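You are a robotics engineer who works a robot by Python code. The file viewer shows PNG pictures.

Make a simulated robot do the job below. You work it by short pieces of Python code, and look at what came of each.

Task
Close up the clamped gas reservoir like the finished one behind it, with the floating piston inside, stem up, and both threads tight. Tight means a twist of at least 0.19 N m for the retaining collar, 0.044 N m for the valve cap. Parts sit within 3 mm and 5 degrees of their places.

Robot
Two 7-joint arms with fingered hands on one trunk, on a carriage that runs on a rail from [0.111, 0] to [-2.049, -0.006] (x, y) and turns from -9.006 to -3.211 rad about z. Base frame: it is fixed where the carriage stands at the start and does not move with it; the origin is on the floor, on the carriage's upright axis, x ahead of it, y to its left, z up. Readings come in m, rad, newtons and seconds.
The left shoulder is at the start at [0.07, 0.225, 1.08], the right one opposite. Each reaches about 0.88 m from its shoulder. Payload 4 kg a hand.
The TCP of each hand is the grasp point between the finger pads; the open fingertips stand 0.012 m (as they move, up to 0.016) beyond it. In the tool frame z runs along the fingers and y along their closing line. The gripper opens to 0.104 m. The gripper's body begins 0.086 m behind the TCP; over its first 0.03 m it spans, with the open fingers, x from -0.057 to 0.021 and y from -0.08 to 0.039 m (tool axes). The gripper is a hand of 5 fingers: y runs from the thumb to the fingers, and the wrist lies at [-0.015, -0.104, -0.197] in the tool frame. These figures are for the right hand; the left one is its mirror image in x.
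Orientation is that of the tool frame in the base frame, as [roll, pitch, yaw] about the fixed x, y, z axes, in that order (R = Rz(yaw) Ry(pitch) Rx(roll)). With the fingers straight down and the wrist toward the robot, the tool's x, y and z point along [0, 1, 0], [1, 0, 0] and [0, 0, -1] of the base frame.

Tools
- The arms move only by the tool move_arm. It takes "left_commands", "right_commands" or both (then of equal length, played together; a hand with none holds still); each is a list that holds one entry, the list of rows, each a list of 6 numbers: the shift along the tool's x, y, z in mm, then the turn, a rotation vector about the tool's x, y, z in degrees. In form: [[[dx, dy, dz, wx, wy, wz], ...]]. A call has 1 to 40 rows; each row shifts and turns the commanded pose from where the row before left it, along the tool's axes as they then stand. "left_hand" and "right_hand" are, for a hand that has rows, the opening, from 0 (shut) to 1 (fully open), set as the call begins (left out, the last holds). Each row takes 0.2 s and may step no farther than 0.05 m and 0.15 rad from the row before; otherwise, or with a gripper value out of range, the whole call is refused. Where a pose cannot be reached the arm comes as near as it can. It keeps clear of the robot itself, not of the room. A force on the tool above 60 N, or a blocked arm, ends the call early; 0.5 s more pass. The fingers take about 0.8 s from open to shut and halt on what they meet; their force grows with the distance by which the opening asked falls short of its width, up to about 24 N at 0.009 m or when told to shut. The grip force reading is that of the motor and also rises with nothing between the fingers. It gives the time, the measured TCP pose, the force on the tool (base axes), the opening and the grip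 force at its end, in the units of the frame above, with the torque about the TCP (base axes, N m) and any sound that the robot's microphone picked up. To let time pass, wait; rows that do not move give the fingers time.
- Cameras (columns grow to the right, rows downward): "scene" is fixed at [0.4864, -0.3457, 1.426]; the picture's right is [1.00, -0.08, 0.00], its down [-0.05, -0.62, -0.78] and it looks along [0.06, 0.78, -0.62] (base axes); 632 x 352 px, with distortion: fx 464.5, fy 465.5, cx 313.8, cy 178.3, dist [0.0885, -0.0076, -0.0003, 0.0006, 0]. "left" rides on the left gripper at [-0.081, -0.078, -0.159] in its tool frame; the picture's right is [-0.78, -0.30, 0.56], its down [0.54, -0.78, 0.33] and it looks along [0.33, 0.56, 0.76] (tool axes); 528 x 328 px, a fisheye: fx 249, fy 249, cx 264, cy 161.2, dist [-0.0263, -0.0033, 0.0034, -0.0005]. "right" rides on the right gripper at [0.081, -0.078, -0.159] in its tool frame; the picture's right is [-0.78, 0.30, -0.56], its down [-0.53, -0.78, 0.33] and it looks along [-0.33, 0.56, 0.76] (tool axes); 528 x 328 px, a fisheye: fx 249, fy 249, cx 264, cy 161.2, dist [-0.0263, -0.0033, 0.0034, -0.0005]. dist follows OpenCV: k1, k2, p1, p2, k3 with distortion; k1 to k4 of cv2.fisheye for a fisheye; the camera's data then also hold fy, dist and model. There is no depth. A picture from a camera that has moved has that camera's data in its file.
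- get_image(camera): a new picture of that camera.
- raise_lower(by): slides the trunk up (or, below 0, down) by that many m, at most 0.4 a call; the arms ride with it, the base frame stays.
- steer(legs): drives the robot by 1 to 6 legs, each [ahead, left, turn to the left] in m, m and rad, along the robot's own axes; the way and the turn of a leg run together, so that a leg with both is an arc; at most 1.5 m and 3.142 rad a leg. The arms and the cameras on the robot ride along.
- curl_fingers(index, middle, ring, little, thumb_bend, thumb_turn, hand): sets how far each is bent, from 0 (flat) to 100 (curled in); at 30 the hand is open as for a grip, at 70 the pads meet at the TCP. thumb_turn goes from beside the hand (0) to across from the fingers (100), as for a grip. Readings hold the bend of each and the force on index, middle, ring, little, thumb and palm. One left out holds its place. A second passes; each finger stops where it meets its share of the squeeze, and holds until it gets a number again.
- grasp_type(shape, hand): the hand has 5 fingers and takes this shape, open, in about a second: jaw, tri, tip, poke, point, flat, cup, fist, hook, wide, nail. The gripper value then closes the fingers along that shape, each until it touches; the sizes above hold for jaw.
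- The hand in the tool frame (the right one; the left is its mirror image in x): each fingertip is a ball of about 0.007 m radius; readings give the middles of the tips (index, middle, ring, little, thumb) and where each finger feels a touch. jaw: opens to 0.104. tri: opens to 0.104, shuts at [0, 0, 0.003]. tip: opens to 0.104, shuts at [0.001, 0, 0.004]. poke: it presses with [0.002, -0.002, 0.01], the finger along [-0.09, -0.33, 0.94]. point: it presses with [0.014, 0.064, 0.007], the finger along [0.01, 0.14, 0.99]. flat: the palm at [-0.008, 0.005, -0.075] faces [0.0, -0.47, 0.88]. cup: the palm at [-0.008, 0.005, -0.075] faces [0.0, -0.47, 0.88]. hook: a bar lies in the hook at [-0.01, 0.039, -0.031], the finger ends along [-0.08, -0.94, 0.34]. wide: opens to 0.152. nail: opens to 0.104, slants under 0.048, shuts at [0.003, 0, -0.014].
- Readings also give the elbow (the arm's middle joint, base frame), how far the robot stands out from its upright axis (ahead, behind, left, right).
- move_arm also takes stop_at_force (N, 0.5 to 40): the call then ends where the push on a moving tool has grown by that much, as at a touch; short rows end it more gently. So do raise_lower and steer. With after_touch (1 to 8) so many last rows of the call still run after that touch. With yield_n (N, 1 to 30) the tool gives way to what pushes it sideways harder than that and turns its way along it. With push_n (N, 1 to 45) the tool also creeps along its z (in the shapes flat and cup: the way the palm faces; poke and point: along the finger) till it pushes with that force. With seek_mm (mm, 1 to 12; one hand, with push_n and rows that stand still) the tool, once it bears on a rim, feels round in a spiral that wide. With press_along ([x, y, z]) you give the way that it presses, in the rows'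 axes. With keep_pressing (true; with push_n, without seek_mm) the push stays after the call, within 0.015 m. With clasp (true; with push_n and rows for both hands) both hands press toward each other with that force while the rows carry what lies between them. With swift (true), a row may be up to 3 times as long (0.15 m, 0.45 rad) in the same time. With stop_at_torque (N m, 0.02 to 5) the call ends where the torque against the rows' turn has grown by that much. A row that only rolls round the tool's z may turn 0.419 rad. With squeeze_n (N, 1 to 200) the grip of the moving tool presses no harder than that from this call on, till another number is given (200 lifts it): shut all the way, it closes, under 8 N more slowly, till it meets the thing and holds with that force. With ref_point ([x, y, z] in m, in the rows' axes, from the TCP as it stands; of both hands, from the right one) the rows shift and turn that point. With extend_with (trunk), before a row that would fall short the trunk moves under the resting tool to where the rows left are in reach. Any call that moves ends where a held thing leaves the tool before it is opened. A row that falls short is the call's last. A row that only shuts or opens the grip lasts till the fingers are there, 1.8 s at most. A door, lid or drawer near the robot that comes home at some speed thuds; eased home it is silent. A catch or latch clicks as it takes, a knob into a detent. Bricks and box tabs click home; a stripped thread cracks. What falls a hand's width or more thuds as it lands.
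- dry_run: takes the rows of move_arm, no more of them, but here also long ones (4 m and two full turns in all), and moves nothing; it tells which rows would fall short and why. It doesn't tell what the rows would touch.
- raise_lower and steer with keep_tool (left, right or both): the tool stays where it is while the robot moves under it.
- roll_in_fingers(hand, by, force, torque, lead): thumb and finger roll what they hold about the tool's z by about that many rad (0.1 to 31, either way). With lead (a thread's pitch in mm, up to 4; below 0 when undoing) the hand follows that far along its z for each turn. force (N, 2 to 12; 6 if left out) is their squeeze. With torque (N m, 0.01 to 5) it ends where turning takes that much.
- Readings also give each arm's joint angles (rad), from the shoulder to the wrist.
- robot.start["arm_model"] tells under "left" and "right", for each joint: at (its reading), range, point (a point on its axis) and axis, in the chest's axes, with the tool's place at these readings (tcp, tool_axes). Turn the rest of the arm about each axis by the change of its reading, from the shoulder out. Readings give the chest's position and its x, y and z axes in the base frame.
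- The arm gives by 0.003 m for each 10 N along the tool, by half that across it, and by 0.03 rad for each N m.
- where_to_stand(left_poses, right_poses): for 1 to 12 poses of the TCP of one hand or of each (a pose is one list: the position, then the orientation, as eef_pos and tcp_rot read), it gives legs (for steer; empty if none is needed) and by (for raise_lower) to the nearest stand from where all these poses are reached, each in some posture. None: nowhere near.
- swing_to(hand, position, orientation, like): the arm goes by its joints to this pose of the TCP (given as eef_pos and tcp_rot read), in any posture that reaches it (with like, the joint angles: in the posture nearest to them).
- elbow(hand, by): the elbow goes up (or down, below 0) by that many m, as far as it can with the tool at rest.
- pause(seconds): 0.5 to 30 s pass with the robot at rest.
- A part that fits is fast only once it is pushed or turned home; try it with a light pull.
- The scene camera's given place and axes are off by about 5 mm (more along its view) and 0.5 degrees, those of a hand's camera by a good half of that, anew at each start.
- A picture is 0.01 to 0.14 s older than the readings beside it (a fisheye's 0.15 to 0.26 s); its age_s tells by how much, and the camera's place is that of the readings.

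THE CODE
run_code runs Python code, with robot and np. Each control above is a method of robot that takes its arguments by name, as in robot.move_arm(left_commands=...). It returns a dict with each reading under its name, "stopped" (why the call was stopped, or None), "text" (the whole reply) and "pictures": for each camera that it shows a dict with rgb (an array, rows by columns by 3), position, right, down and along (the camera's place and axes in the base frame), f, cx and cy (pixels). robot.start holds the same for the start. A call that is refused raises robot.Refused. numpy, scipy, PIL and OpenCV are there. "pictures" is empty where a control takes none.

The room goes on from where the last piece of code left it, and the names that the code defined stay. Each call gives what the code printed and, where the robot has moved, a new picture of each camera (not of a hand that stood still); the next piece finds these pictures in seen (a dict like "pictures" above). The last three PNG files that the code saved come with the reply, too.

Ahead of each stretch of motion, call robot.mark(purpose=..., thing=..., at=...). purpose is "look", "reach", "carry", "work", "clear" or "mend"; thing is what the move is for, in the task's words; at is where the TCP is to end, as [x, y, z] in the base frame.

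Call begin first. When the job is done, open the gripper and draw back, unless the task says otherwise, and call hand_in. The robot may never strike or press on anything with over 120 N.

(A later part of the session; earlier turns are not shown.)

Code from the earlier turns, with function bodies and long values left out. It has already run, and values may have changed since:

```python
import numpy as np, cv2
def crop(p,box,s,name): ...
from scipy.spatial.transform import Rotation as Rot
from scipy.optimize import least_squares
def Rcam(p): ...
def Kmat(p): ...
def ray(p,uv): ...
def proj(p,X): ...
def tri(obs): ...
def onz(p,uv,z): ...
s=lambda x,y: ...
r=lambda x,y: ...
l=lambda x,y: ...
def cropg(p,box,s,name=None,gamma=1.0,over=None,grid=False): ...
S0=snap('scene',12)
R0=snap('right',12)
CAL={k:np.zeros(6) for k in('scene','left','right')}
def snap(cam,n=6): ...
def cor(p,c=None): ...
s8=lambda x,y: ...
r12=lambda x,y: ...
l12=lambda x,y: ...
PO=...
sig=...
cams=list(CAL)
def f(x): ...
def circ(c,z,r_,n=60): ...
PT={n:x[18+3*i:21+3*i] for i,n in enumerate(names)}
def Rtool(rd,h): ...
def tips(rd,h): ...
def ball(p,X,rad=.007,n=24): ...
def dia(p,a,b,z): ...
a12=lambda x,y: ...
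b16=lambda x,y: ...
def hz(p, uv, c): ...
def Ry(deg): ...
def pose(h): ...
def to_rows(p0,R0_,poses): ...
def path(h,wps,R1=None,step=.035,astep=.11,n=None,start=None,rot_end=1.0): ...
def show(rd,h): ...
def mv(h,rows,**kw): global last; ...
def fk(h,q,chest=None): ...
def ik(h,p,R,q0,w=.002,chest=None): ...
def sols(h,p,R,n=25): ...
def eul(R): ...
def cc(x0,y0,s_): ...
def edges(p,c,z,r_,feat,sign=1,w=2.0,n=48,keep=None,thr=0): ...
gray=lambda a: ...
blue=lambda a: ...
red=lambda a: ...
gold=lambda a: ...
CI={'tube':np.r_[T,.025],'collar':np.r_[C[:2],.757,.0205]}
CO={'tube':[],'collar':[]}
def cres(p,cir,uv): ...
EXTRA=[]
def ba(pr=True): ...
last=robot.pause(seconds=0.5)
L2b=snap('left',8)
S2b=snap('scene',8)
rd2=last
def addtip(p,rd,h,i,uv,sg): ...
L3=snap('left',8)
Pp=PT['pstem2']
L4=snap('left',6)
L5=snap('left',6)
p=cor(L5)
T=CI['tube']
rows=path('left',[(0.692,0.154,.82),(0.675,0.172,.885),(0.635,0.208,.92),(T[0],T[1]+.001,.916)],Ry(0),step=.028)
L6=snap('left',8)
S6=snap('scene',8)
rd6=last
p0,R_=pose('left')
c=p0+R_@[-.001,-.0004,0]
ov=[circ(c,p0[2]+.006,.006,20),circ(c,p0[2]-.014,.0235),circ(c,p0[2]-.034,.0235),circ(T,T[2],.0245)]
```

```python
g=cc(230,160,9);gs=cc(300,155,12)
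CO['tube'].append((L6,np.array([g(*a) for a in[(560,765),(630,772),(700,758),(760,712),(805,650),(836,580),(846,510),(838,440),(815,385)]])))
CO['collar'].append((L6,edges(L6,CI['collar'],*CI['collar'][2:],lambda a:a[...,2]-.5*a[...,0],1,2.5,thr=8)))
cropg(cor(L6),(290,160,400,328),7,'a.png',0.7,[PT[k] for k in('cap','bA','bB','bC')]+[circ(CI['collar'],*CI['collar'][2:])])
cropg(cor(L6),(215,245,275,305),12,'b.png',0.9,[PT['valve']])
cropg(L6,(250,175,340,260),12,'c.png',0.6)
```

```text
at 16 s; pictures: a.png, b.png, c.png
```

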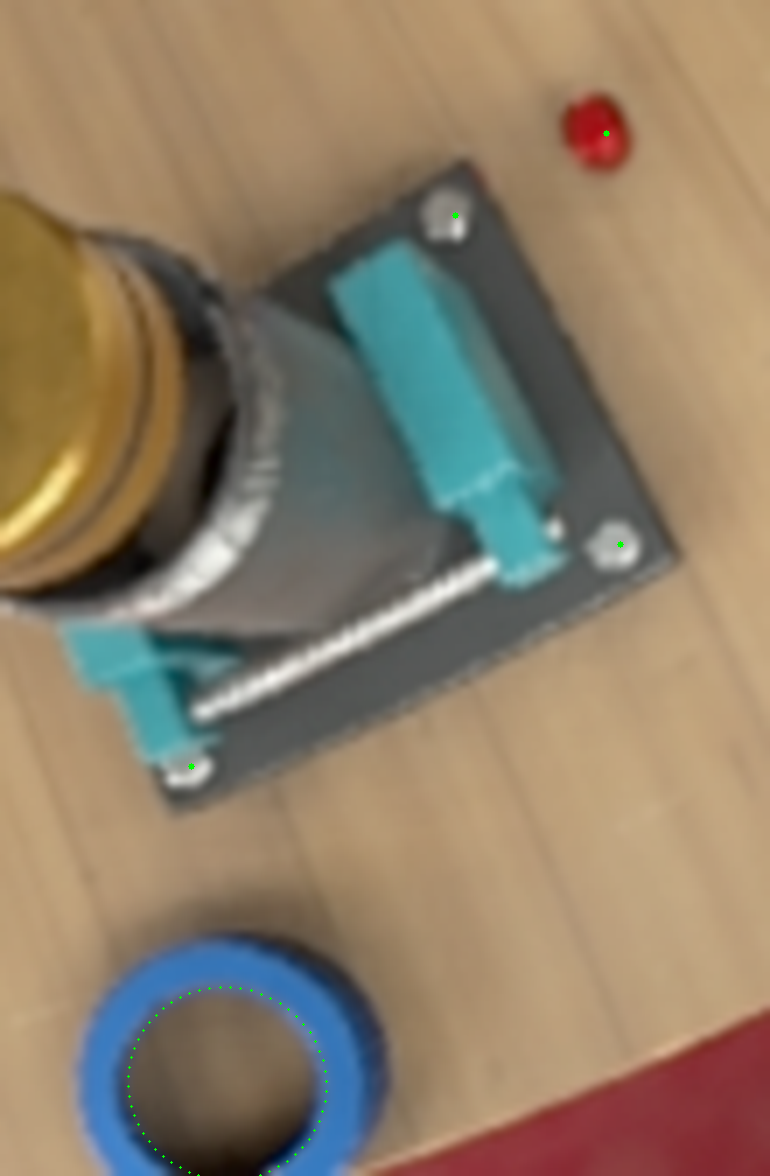

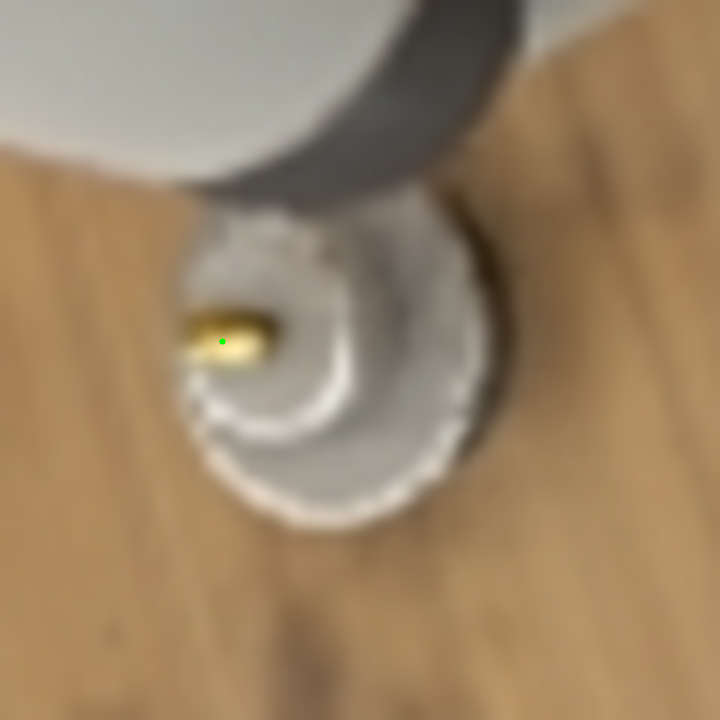

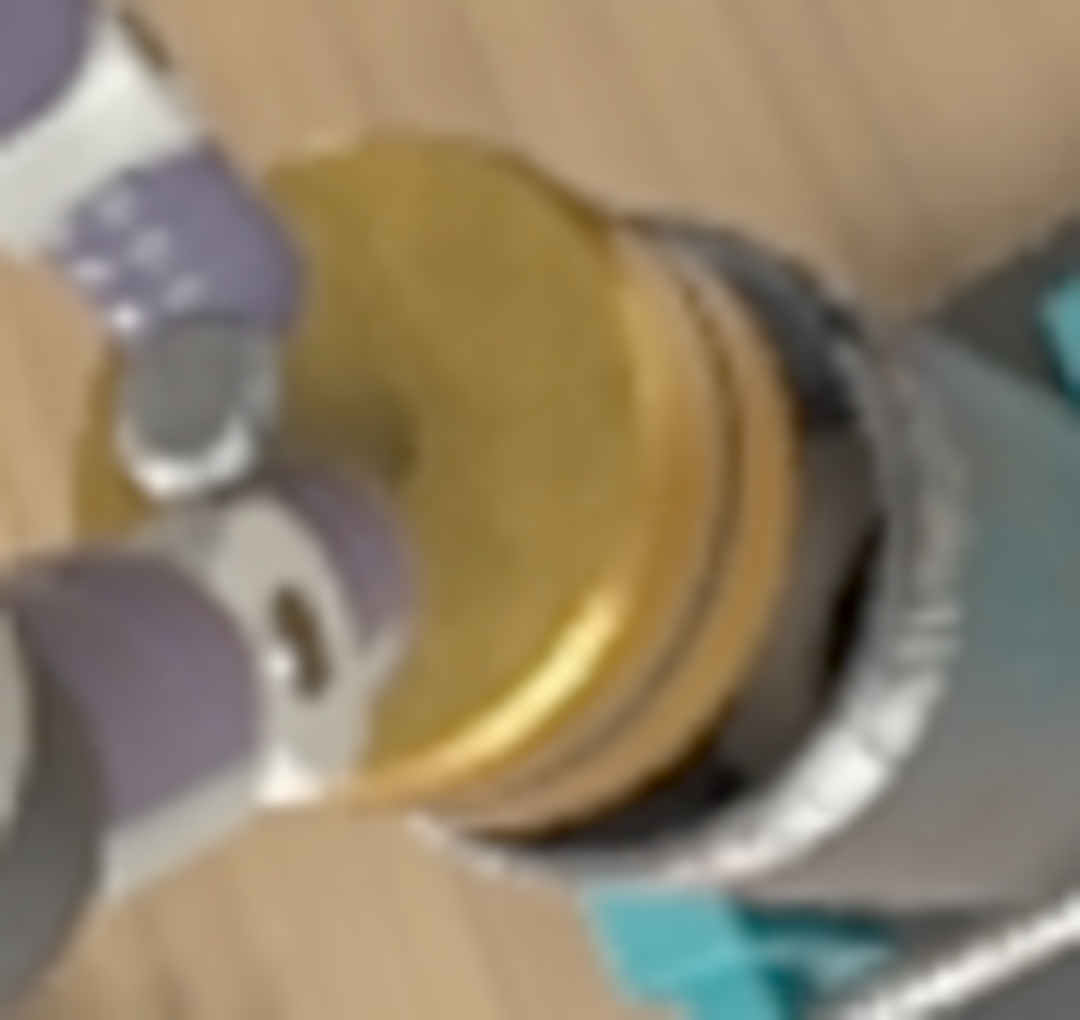

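```python
def cor(p,c=None,dp=None):
    c=(CAL[p['cam']] if c is None else c[p['cam']])+(p.get('dp',0) if dp is None else dp)
    R=Rcam(p); q=dict(p); q['position']=p['position']+R.T@c[:3]
    R2=Rot.from_rotvec(c[3:]).as_matrix().T@R
    q['right'],q['down'],q['along']=R2; return q
TIPO=[]
sdp=np.r_[[.0007]*3,[.002]*3]
def ba(pr=True,only=None):
    names=list(PO);cn=list(CI);n0=18+3*len(names);n1=n0+4*len(cn)
    pics={}
    for L in list(PO.values())+list(CO.values()):
        for p,uv in L:
            if p['cam']!='scene': pics[id(p)]=p
    ids=list(pics)
    def f(x):
        c={k:x[6*i:6*i+6] for i,k in enumerate(cams)};res=[c[k]/sig[k] for k in cams];cache={}
        dps={k:x[n1+6*i:n1+6*i+6] for i,k in enumerate(ids)};res+=[d/sdp for d in dps.values()]
        def cp(p):
            if id(p) not in cache: cache[id(p)]=cor(p,c,dps.get(id(p),0))
            return cache[id(p)]
        pt={n:x[18+3*i:21+3*i] for i,n in enumerate(names)};ci={n:x[n0+4*i:n0+4*i+4] for i,n in enumerate(cn)}
        for n in names:
            for p,uv in PO[n]: res.append((proj(cp(p),pt[n])-uv)/.4)
        for n in cn:
            for p,uv in CO[n]: res.append(cres(cp(p),ci[n],uv)/(.3*np.sqrt(len(uv)/4)))
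        for e in EXTRA: res.append(np.atleast_1d(e(pt,ci,cp)))
        for p,X,uv,sg in TIPO: res.append((proj(cor(p,c,0),X)-uv)/sg)
        return np.concatenate(res)
    x0=np.r_[np.concatenate([CAL[k] for k in cams]),np.concatenate([PT[n] if n in PT else tri(PO[n])[0] for n in names]),np.concatenate([CI[n] for n in cn]),np.concatenate([pics[k].get('dp',np.zeros(6)) for k in ids])]
    o=least_squares(f,x0,x_scale=.01,loss='soft_l1',f_scale=1.5,max_nfev=15);x=o.x;sd=np.sqrt(np.diag(np.linalg.pinv(o.jac.T@o.jac)))
    for i,k in enumerate(ids): pics[k]['dp']=x[n1+6*i:n1+6*i+6]
    for i,k in enumerate(cams):
        CAL[k]=x[6*i:6*i+6]
        if pr: print(k,np.round(CAL[k][:3]*1e3,1),np.round(np.degrees(CAL[k][3:]),2))
    for i,n in enumerate(names):
        PT[n]=x[18+3*i:21+3*i]
        if pr and(only is None or n in only): print(n,PT[n].round(4),(sd[18+3*i:21+3*i]*1e3).round(1),'maxres',max(np.abs(proj(cor(p),PT[n])-uv).max() for p,uv in PO[n]).round(2))
    for i,n in enumerate(cn):
        CI[n]=x[n0+4*i:n0+4*i+4]
        if pr and(only is None or n in only): print(n,CI[n].round(4),(sd[n0+4*i:n0+4*i+4]*1e3).round(1),'rms',[float(np.sqrt((cres(cor(p),CI[n],uv)**2).mean()).round(2)) for p,uv in CO[n]])
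EXTRA[:]=EXTRA[:1]
ga=cc(235,165,12);gb=cc(365,230,18)
TIPO+=[(L2b,tips(rd2,'left')[0],np.array(ga(327,255)),1.2),(L2b,tips(rd2,'left')[4],np.array(ga(550,858)),1.2),(S2b,tips(rd2,'left')[0],np.array(gb(722,272)),.8),(S2b,tips(rd2,'left')[4],np.array(gb(380,477)),.8)]
g7=cc(290,160,7);g12=cc(250,175,12)
PO['cap'].append((L6,g7(597,132)));PO['bB'].append((L6,g7(446,215)));PO['bA'].append((L6,g7(613,545)));PO['bC'].append((L6,g7(186,766)))
PO['valve'].append((L6,cc(215,245,12)(208,338)))
PO['pstem2'].append((L4,cc(225,155,10)(388,534)))
CO['tube'][-1]=(L6,np.array([g12(*a) for a in[(470,838),(560,853),(650,846),(730,815),(800,748),(852,660),(882,570),(884,490),(870,420),(835,350)]]))
# held piston
PO['hstem']=[(L6,g12(192,402)),(S6,gs(452,394))]
CI['hbot']=np.r_[.582,.252,.881,.023];CI['htop']=np.r_[.582,.252,.901,.023]
CO['hbot']=[(L6,np.array([g12(*a) for a in[(540,830),(620,800),(700,738),(755,660),(790,570),(799,480),(790,400),(762,330)]])),(S6,np.array([gs(*a) for a in[(290,662),(330,705),(390,731),(450,738),(510,729),(560,703),(592,660)]]))]
CO['htop']=[(L6,np.array([g12(*a) for a in[(72,510),(78,430),(100,360),(275,172),(340,140),(420,130),(500,146)]])),(S6,np.array([gs(*a) for a in[(283,490),(300,455),(612,500),(590,450)]]))]
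EXTRA.append(lambda pt,ci,cp:np.r_[(ci['hbot'][3]-.023)/.0004,(ci['htop'][3]-.0233)/.0004,(ci['htop'][2]-ci['hbot'][2]-.02)/.002,(pt['hstem'][2]-ci['htop'][2]-.02)/.0015,(ci['hbot'][:2]-2*ci['htop'][:2]+pt['hstem'][:2])/.0003])
ba();print(L6['dp'],rd6['left_eef_pos'])
```

```text
scene [1.9 0.2 8.7] [-0.22  0.57  0.33]
left [-1.4 -4.   1.6] [-0.36 -0.1   0.19]
right [ 2.9  1.6 -0.5] [-0.3   0.14 -0.01]
pstem [0.6847 0.2145 0.7824] [0.8 1.  1.5] maxres 0.72
valve [0.5842 0.4177 0.7821] [1.2 1.4 2. ] maxres 0.46
cap [0.6161 0.1731 0.7504] [0.8 1.  1.6] maxres 0.46
bA [0.5449 0.2064 0.7563] [0.9 1.1 1.7] maxres 0.35
bB [0.6168 0.2064 0.7558] [0.8 1.  1.6] maxres 0.2
bC [0.5441 0.2974 0.7587] [1.  1.2 1.8] maxres 0.31
bD [0.617  0.2979 0.7571] [0.9 1.1 1.6] maxres 0.85
pstem2 [0.696  0.1515 0.7824] [0.7 0.9 1.5] maxres 0.28
fcap [0.7722 0.157  0.8837] [1.1 1.1 1.7] maxres 0.47
hstem [0.5815 0.2498 0.9244] [1.  1.2 1.8] maxres 0.77
tube [0.5819 0.2516 0.8665 0.025 ] [0.8 0.9 1.4 0.2] rms [0.42, 0.46, 0.62, 0.32, 0.2]
collar [0.4812 0.3151 0.7589 0.0204] [1.  1.1 1.6 0.2] rms [0.2, 0.18, 0.27, 0.21]
fin [0.7719 0.1572 0.8595 0.0212] [0.9 1.  1.7 0.2] rms [0.28, 0.36, 0.17]
hbot [0.5818 0.2512 0.88   0.0233] [0.8 1.  1.6 0.3] rms [0.29, 0.17]
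htop [0.5819 0.2505 0.9036 0.0233] [0.8 1.  1.6 0.3] rms [0.39, 0.17]
[ 1.31991689e-03 -3.31402493e-04  5.18137113e-05 -7.12755975e-04
  1.02084549e-03  3.40107198e-04] [0.5824, 0.253, 0.9159]
at 16 s; pictures: none, as the robot has not moved
```

```python
rows=[[0.05,0,4.4,0,0,0]]*10
mv('left',rows,stop_at_force=4);print(last['left_fingertips'],last.get('left_touch'))
L7=snap('left',6);S7=snap('scene',6)
cropg(cor(L7),(220,150,340,270),8,'a.png',0.7)
cropg(cor(S7),(300,165,380,245),12,'b.png',0.7)
```

```text
left t 18.6 stopped None pos [0.5814, 0.2538, 0.8714] yaw -0.2 zaxis [ 0.001  0.003 -1.   ] F [-2.4, -0.9, 0.0] Tq [-0.02, 0.02, -0.03] open 0.0125 ff [6.7, 0.0, 0.1, 0.0, 9.2, 0.0]
[[-0.0011, 0.0099, 0.0029], [0.0082, -0.0024, -0.0594], [0.0246, -0.0049, -0.0653], [0.0367, -0.0059, -0.0693], [0.0005, -0.0123, 0.0024]] [[-0.0014, 0.0052, 0.0036], None, None, None, [-0.0001, -0.0079, 0.0021]]
at 19 s; pictures: scene, left, a.png, b.png
```

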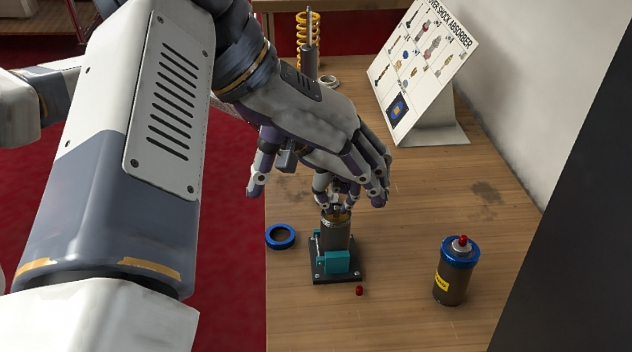

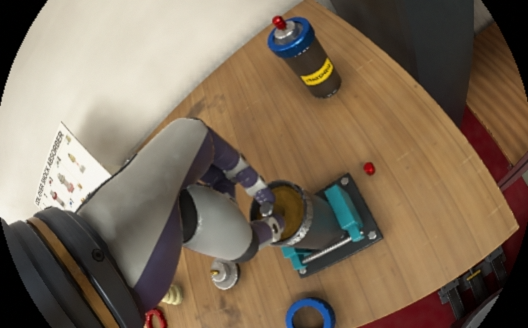

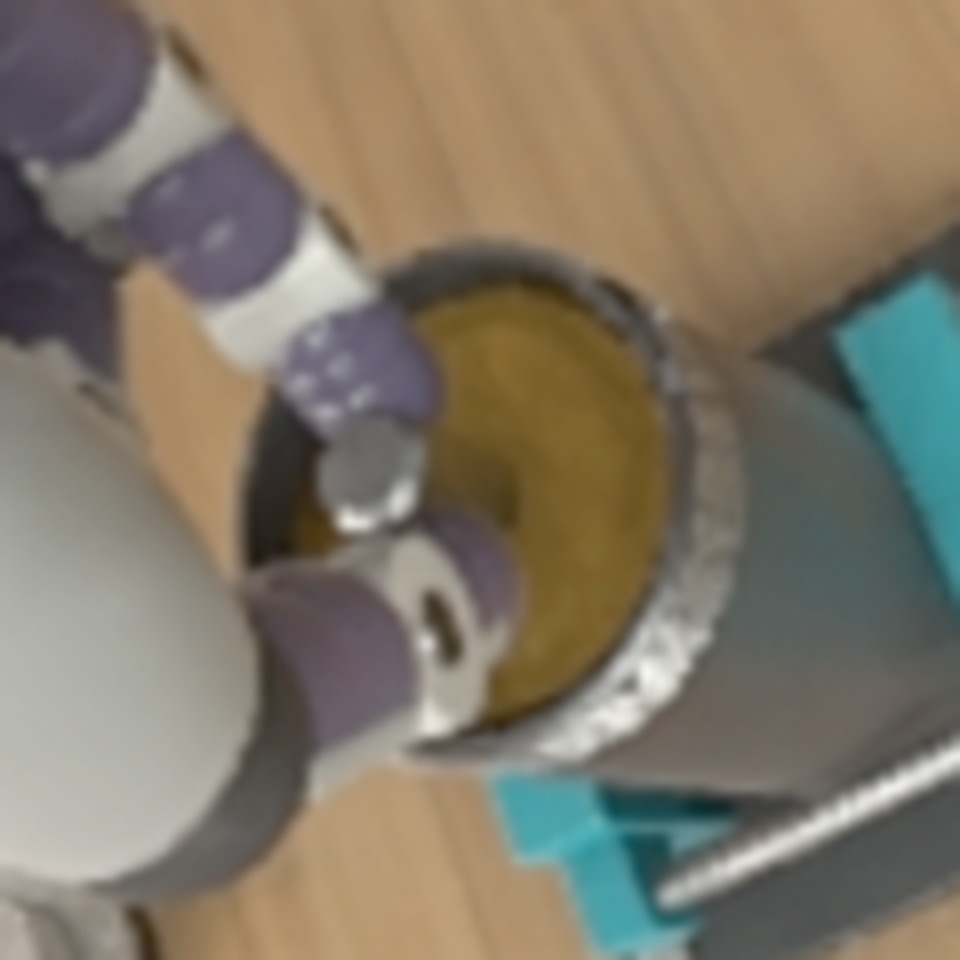

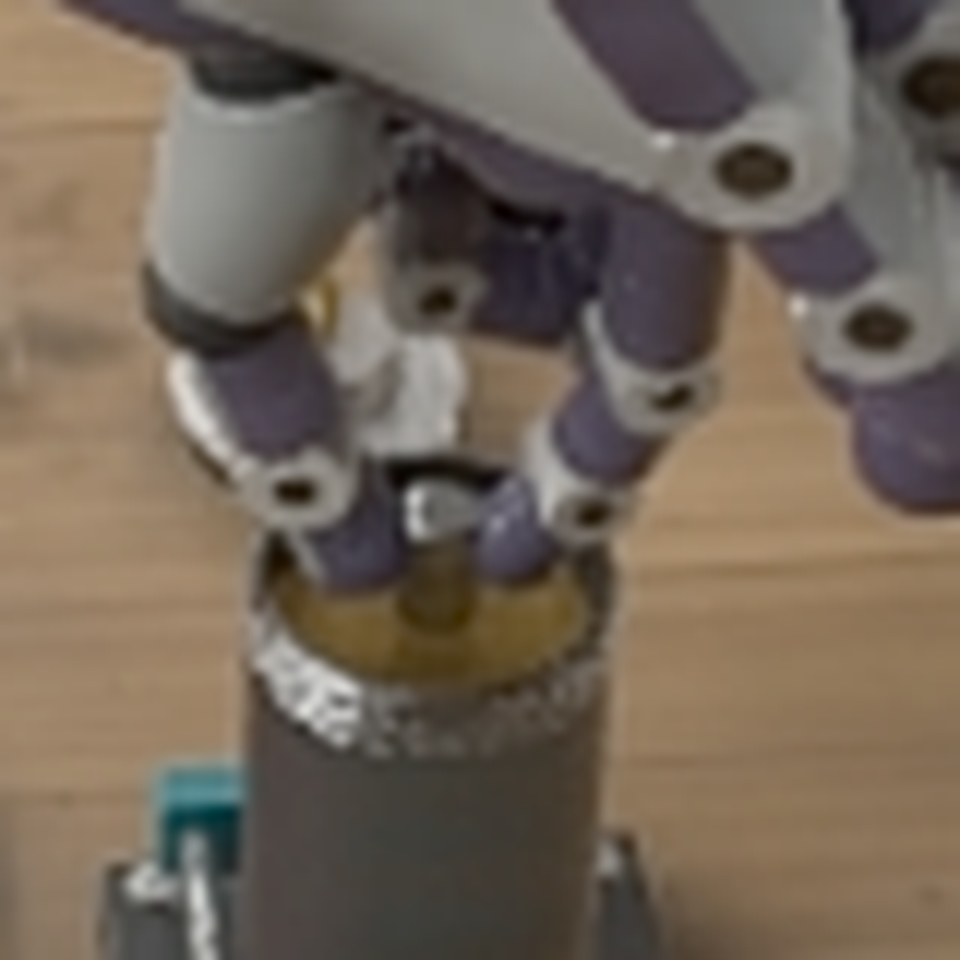

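```python
robot.mark(purpose='clear',thing='floating piston',at=[0.581,0.253,0.895])
mv('left',[[0,-.7,0,0,0,0],[0]*6,[0]*6],left_hand=0.18)
print(last['text'].split('left_joint')[0][-500:]); print([l_ for l_ in last['text'].split('\n') if 'sound' in l_ or 'hear' in l_])
mv('left',[[0,0,-8,0,0,0],[0,0,-14,0,0,0]])
print([l_ for l_ in last['text'].split('\n') if 'sound' in l_ or 'hear' in l_])
L8=snap('left',6);S8=snap('scene',6)
cropg(cor(L8),(220,150,340,270),8,'a.png',0.6)
cropg(cor(S8),(300,165,380,245),12,'b.png',0.6)
```

```text
left t 20.2 stopped None pos [0.5815, 0.2537, 0.8714] yaw -0.2 zaxis [ 0.001  0.003 -1.   ] F [-0.5, -0.3, -0.4] Tq [0.0, -0.03, 0.02] open 0.0214 ff [0.0, 0.0, 0.1, 0.0, 0.0, 0.0]
left_eef_pos: [0.5815, 0.2537, 0.8714]
left_tcp_rot: [3.141, -0.003, 1.567]
left_ft_force: [-0.5, -0.3, -0.4]
left_mean force: [0.3, 0.03, -0.18]
left_wrist_torque: [0.0, -0.03, 0.02]
left_opening: 0.0214
left_grasp_force: 0.0
left_shape: tip
left_bend: [63.0, 94.0, 96.0, 97.0, 62.0, 100.0]
left_finger forces: [0.0, 0.0, 0.1, 0.0, 0.0, 0.0]
left_fingertips: [[-0.0013, 0.0168, 0.0032], [0.0086, -0.0036, -0.0488], [0.0247, -0.0055, -0.0575], [0.0364, -0.0081, -0.0635], [-0.0004, -0.0169, 0.0037]]

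[]
left t 21.0 stopped None pos [0.5822, 0.2521, 0.893] yaw -0.2 zaxis [ 0.003  0.005 -1.   ] F [0.2, 0.6, -0.1] Tq [0.0, -0.01, 0.05] open 0.0217 ff [0.0, 0.1, 0.2, 0.1, 0.0, 0.1]
[]
at 21 s; pictures: scene, left, a.png, b.png
```

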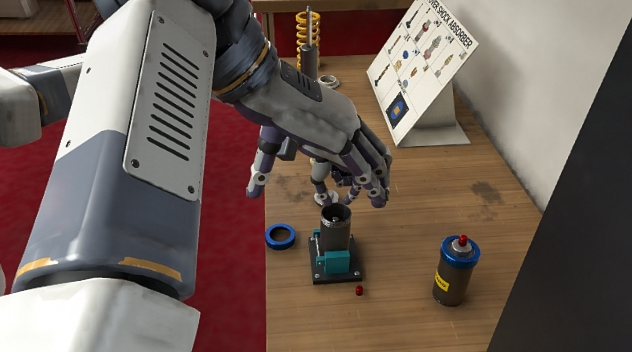

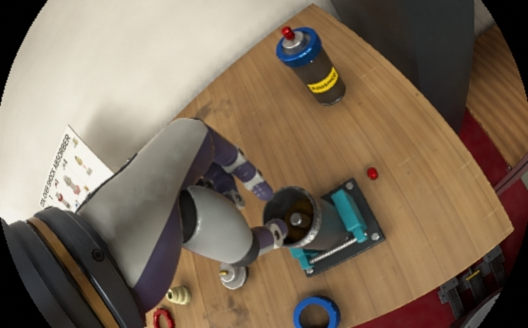

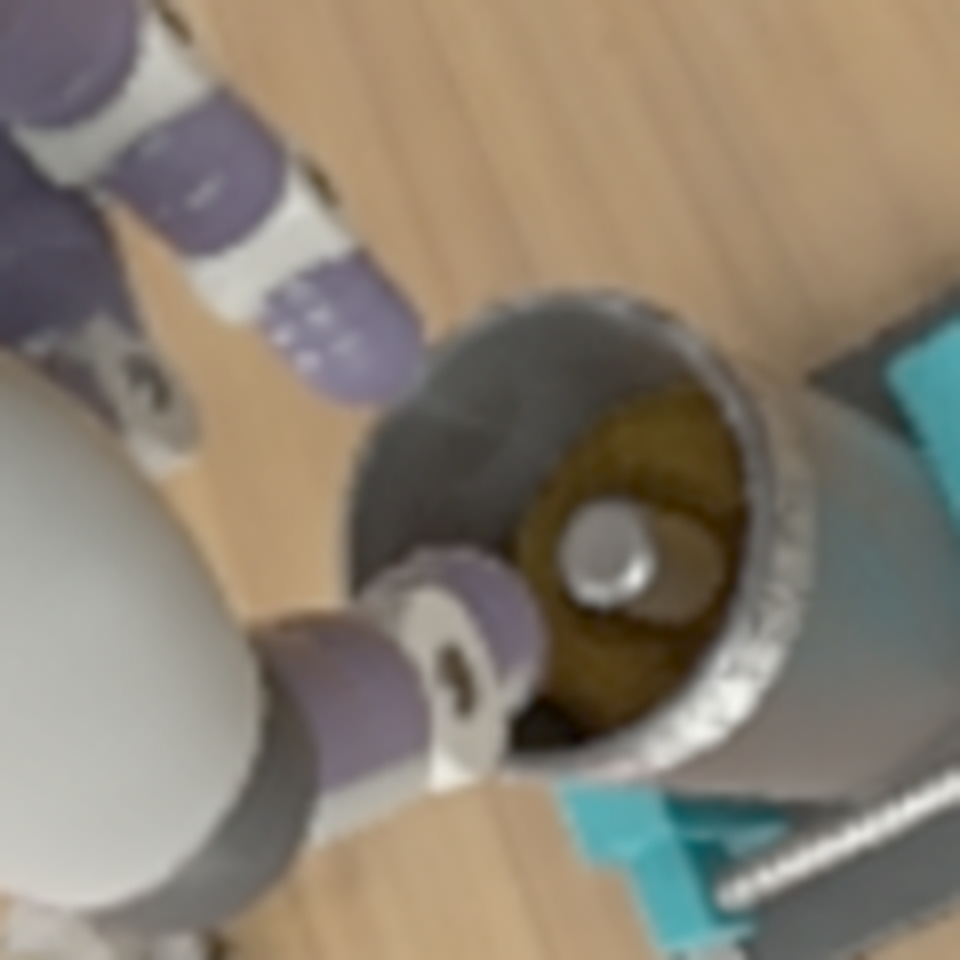

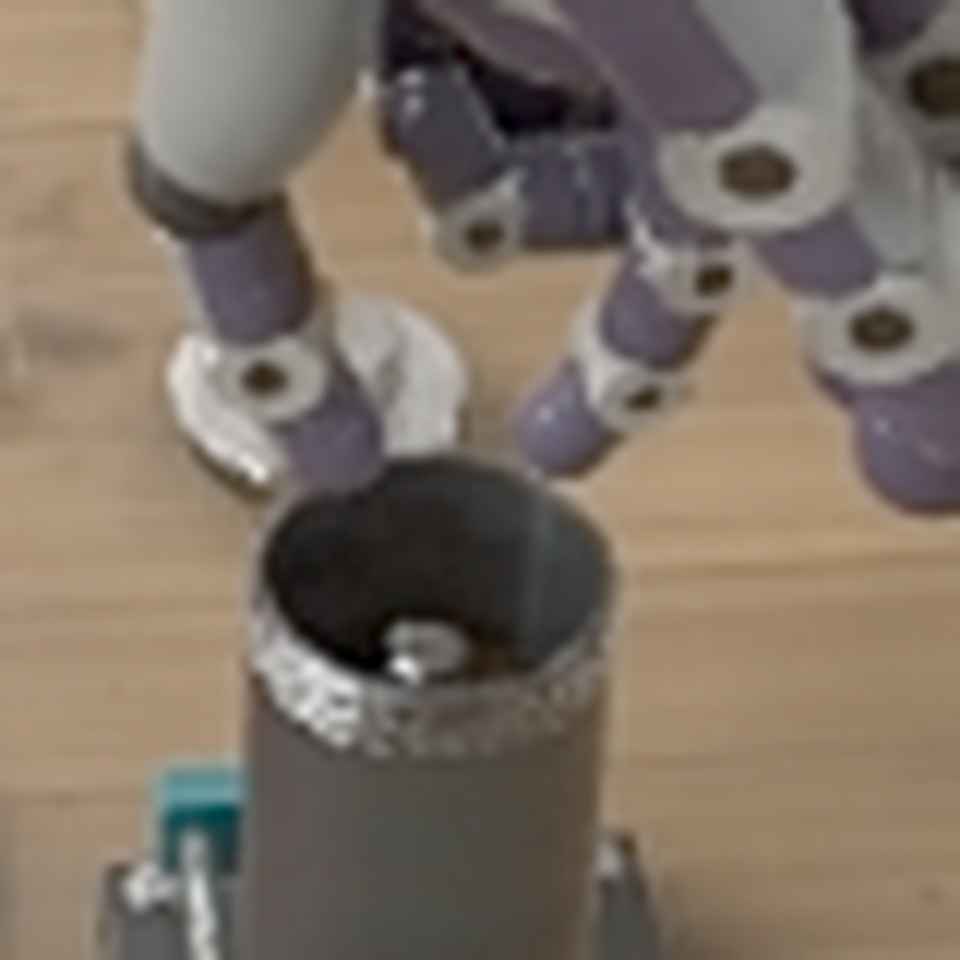

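```python
T=CI['tube']
X,e=tri([(cor(L8),cc(220,150,8)(607,551)),(cor(S8),cc(300,165,12)(425,647))]);print('stem top',X,e,hz(cor(L8),cc(220,150,8)(607,551),T),hz(cor(S8),cc(300,165,12)(425,647),T))
def wall(p,uv,r_):
    d=ray(p,uv);o=p['position'][:2]-T[:2];a=d[:2]@d[:2];b=2*o@d[:2];c=o@o-r_**2;t=(-b+np.sqrt(b*b-4*a*c))/2/a;return p['position']+t*d
print(wall(cor(R0),r12(400,326),.0243),wall(cor(R0),r12(400,352),.0243),wall(cor(R0),r12(400,352),.0215))
E=PT['valve'];print(E)
ov=[circ(E,.7562,.027),circ(E,.7675,.0143,40),circ(E,.7562,.0143,40),circ(E,.7825,.0036,12),circ(E,.7435,.0235)]
cropg(cor(L6),(215,245,275,305),14,'a.png',0.9,ov)
cropg(cor(S0),(305,180,350,215),20,'b.png',0.9,ov)
cropg(cor(R0),(22,95,62,130),20,'c.png',0.9,ov)
```

```text
stem top [0.58079281 0.25174377 0.85147584] [array([0.2, 0.2]), array([ 0.1, -0.1])] 0.8506880458884946 0.8512086158789889
[0.60223345 0.2649785  0.80548108] [0.60190482 0.26546592 0.79537403] [0.59991715 0.26340467 0.80136798]
[0.58424817 0.41766982 0.78208013]
at 21 s; pictures: a.png, b.png, c.png
```

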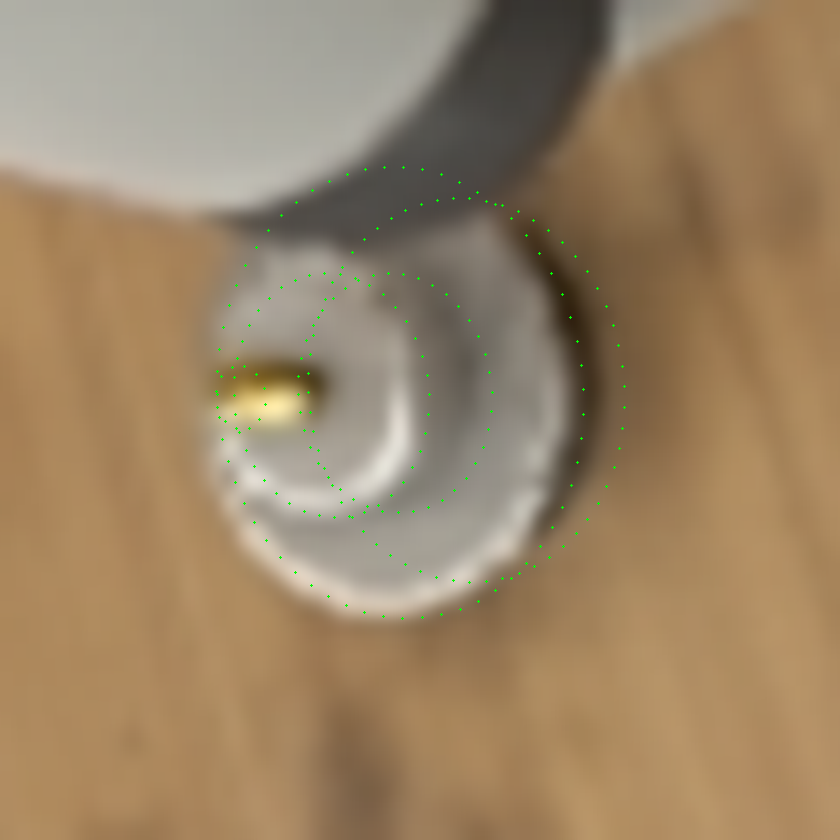

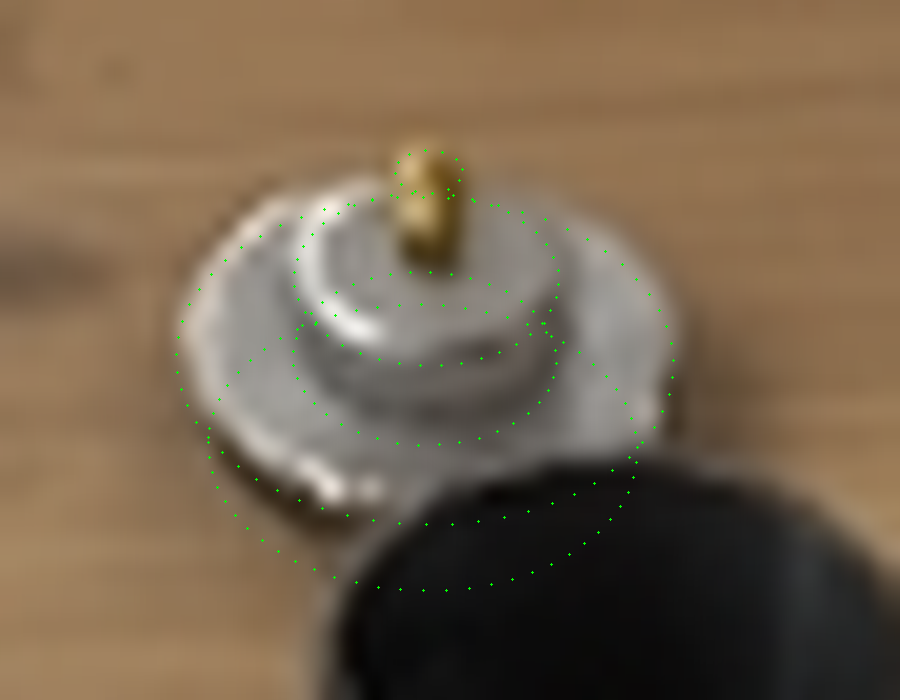

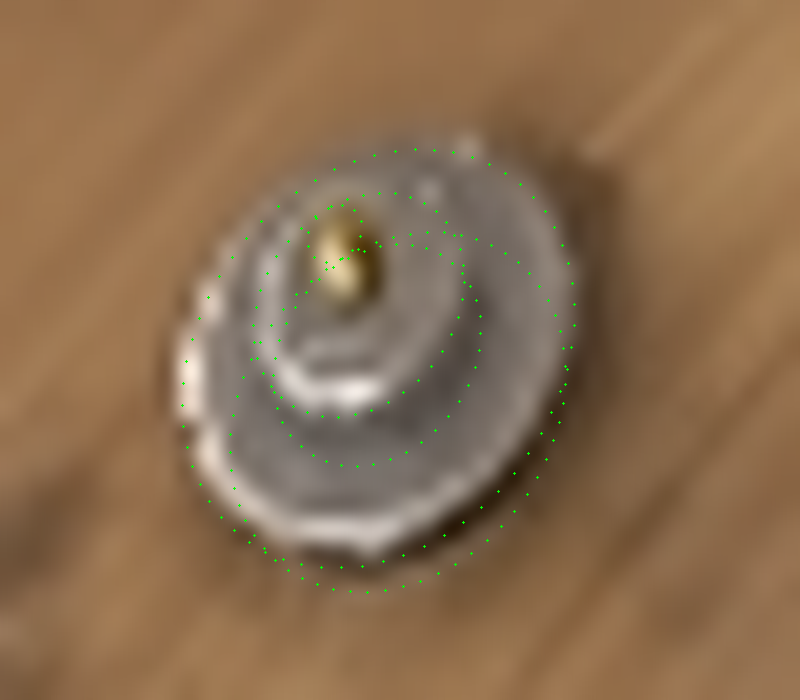

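```python
robot.mark(purpose='reach',thing='end cap with the valve',at=[0.584,0.418,0.772])
rows=path('left',[(0.583,0.30,0.897),(0.584,0.39,0.865),(E[0],E[1],0.803)],Ry(0),step=.03)
print(robot.dry_run(left_commands=[rows])['text'].split('\n')[0])
mv('left',rows+[[0]*6],left_hand=0.38);print(last['left_fingertips'],last['left_joint angles'])
L9=snap('left',8);S9=snap('scene',8);R9=snap('right',10);rd9=last
ov=[circ(E,.7585,.027),circ(E,.7695,.0143,40),circ(E,.7585,.0143,40),circ(E,.7835,.0036,12)]
cropg(cor(L9),(235,160,335,260),11,'a.png',0.9,ov)
cropg(cor(S9),(295,160,365,230),14,'b.png',0.9,ov)
cropg(cor(R9),(55,105,125,175),12,'c.png',0.5)
```

```text
every row is in reach
left t 23.2 stopped None pos [0.5831, 0.4191, 0.8038] yaw 0.2 zaxis [-0.003 -0.005 -1.   ] F [0.5, 0.4, 0.5] Tq [0.01, 0.02, 0.0] open 0.04 ff [0.0, 0.0, 0.0, 0.1, 0.0, 0.1]
[[0.0, 0.0276, 0.0036], [0.0074, -0.0032, -0.0478], [0.025, -0.0072, -0.0539], [0.0354, -0.01, -0.0629], [-0.0005, -0.0281, 0.0034]] [1.082, 1.264, -1.223, 1.693, 1.1, -0.89, 0.545]
at 23 s; pictures: scene, left, a.png, b.png, c.png
```

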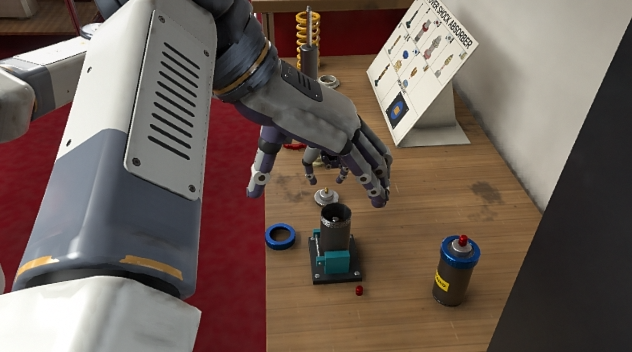

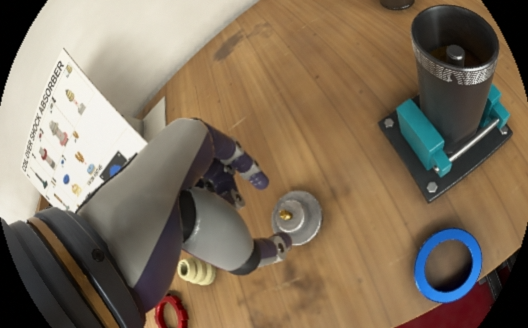

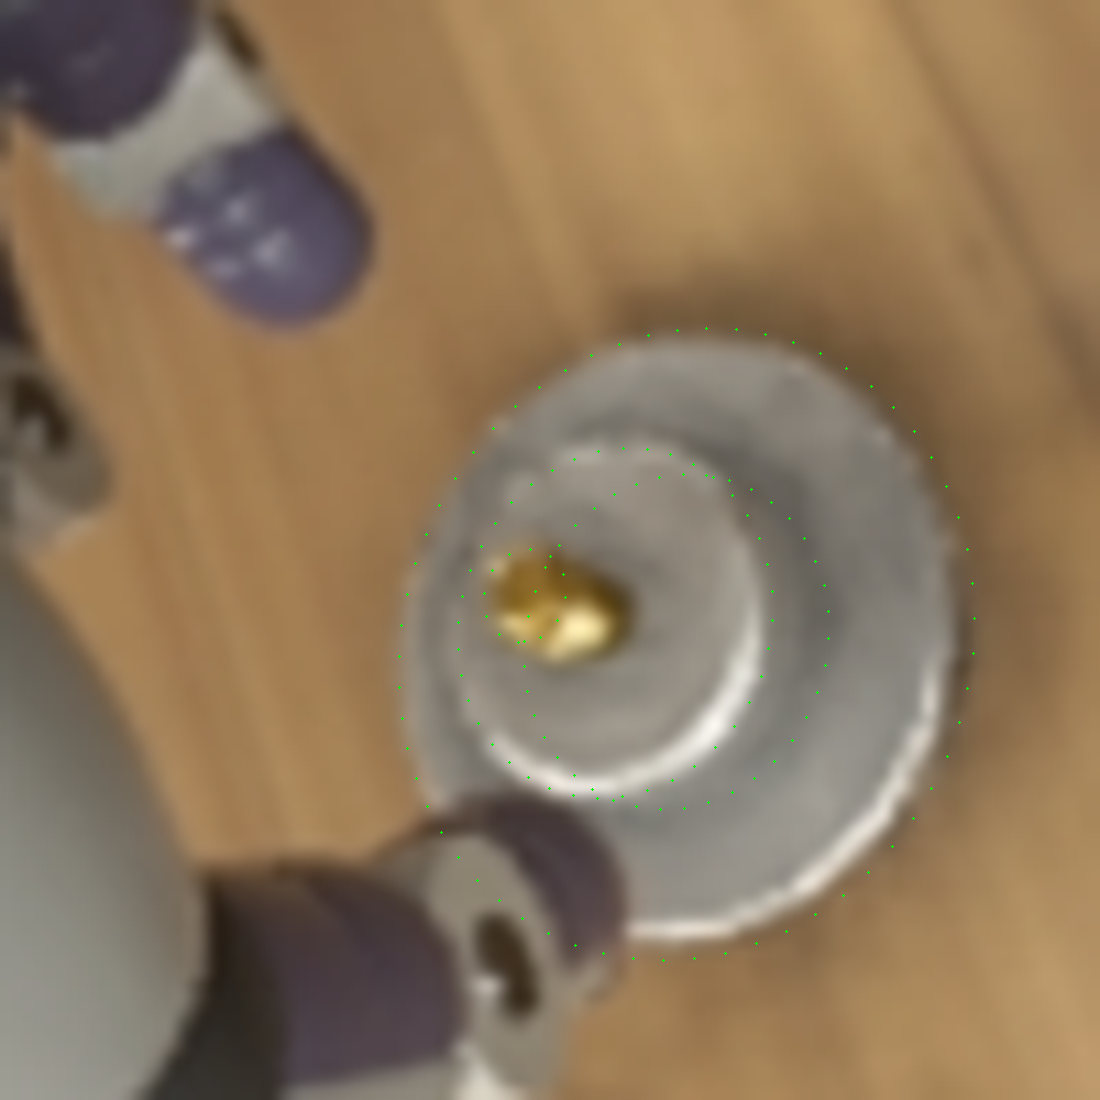

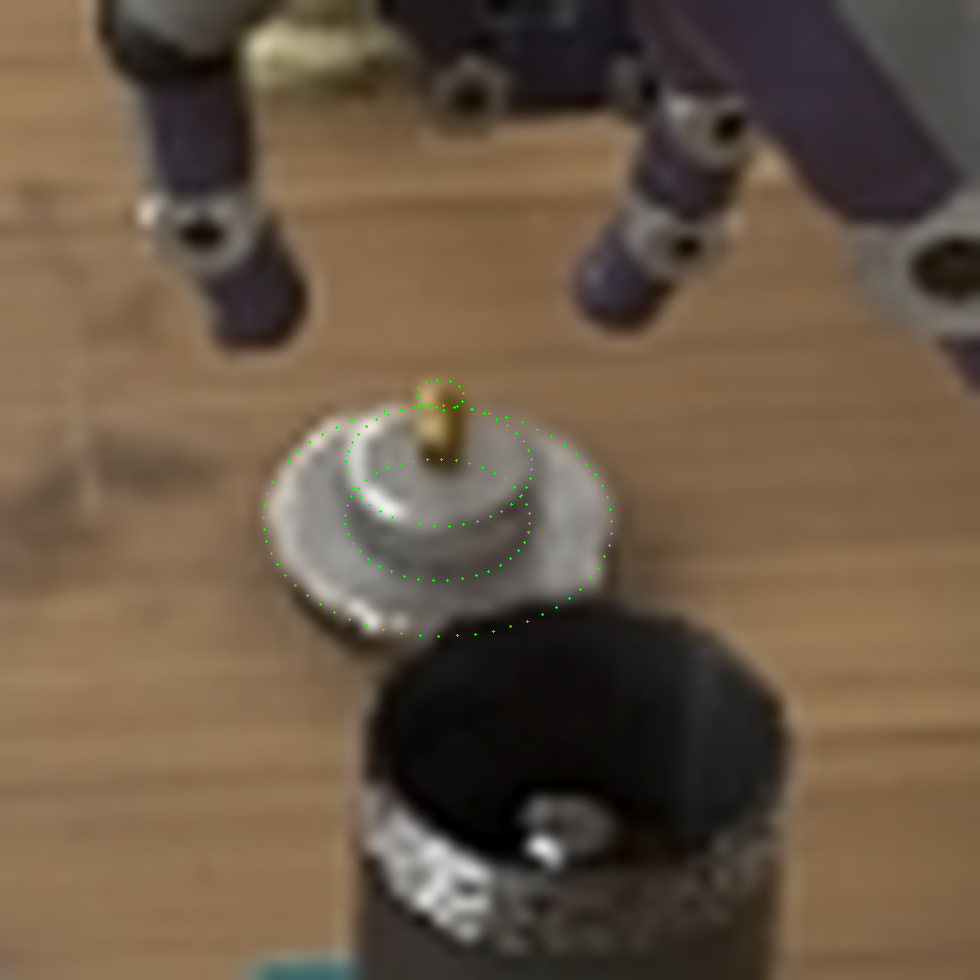

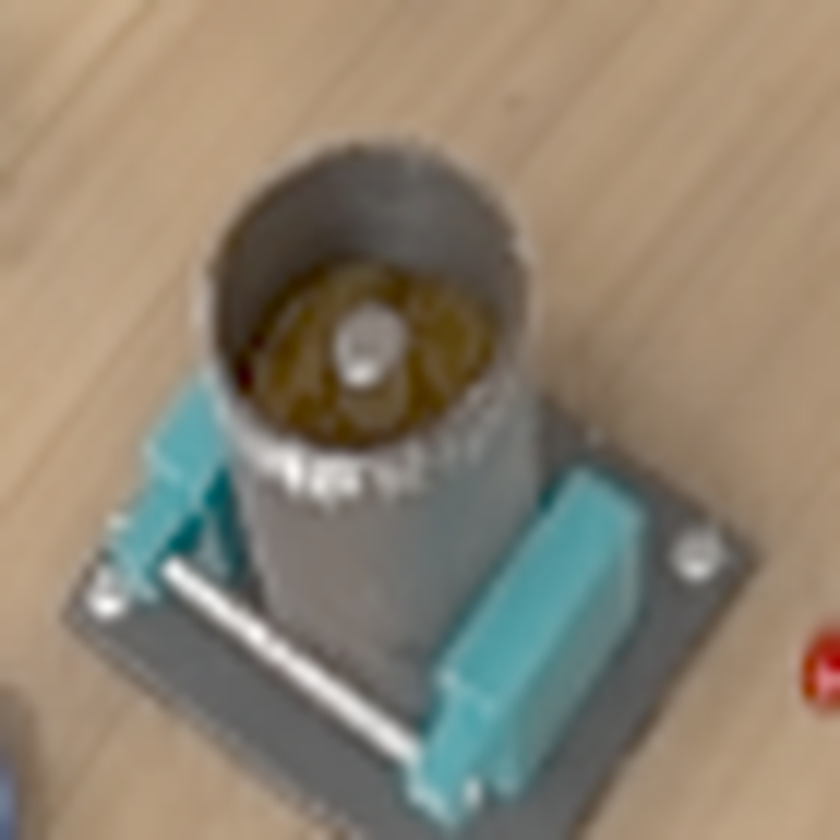

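```python
g=cc(235,160,11);gs=cc(295,160,14);gr=cc(22,95,20);g6=cc(215,245,14)
CI['flange']=np.r_[E[:2],.7585,.0262];CI['boss']=np.r_[E[:2],.7695,.0143]
CO['flange']=[(L9,np.array([g(*a) for a in[(400,680),(412,580),(470,465),(560,380),(680,335),(800,355),(895,435),(948,550),(950,690),(905,810),(820,895),(690,942)]])),
 (S9,np.array([gs(*a) for a in[(264,515),(285,455),(335,418),(570,440),(615,500),(600,580),(300,590),(370,630)]])),
 (L6,np.array([g6(*a) for a in[(212,450),(250,550),(320,605),(390,617),(470,595),(535,530),(570,420),(550,300)]]))]
CO['boss']=[(L9,np.array([g(*a) for a in[(555,455),(630,436),(705,465),(752,545),(765,640),(735,730),(670,785),(580,800),(500,762),(462,690)]])),
 (S9,np.array([gs(*a) for a in[(347,460),(365,500),(400,520),(470,522),(520,490),(370,418)]])),
 (L6,np.array([g6(*a) for a in[(405,340),(414,420),(385,490),(320,517),(255,495)]]))]
EXTRA.append(lambda pt,ci,cp:np.r_[(ci['flange'][:2]-ci['boss'][:2])/.0003,(ci['flange'][:2]-pt['valve'][:2])/.0005])
PO['valve'].append((L9,g(528,595)))
CO['collar'].append((L9,edges(L9,CI['collar'],*CI['collar'][2:],lambda a:a[...,2]-.5*a[...,0],1,3,thr=8)))
CO['tube'].append((L9,edges(L9,CI['tube'],*CI['tube'][2:],gray,1,3,thr=8,keep=lambda X,uv:uv[1]>35)))
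ba(only=['valve','flange','boss','tube','collar','cap'])
ov=[circ(CI[k],*CI[k][2:]) for k in('flange','boss','tube','collar')]
cropg(cor(L9),(235,160,335,260),10,'a.png',0.9,ov)
cropg(cor(L9),(370,0,528,320),4,'b.png',0.7,ov+[PT['bC'],PT['bD']])
```

```text
scene [ 1.5 -1.3 11.9] [-0.4   0.65  0.19]
left [-1.6 -3.5  1.5] [-0.2  -0.07  0.03]
right [ 2.3  2.2 -0.6] [-0.17  0.25  0.01]
valve [0.5856 0.4186 0.7799] [1.  1.1 1.7] maxres 0.45
cap [0.6168 0.1728 0.7504] [0.8 0.9 1.6] maxres 0.46
tube [0.5824 0.2517 0.8658 0.0252] [0.7 0.9 1.4 0.1] rms [0.39, 0.44, 0.6, 0.39, 0.26, 0.94]
collar [0.4823 0.3153 0.7569 0.0207] [0.9 1.  1.4 0.1] rms [0.17, 0.24, 0.28, 0.25, 0.28]
flange [0.5856 0.4188 0.756  0.0268] [1.  1.1 1.7 0.2] rms [0.33, 0.44, 0.26]
boss [0.5856 0.4186 0.7676 0.0149] [1.  1.1 1.7 0.2] rms [0.44, 0.21, 0.17]
at 23 s; pictures: a.png, b.png
```

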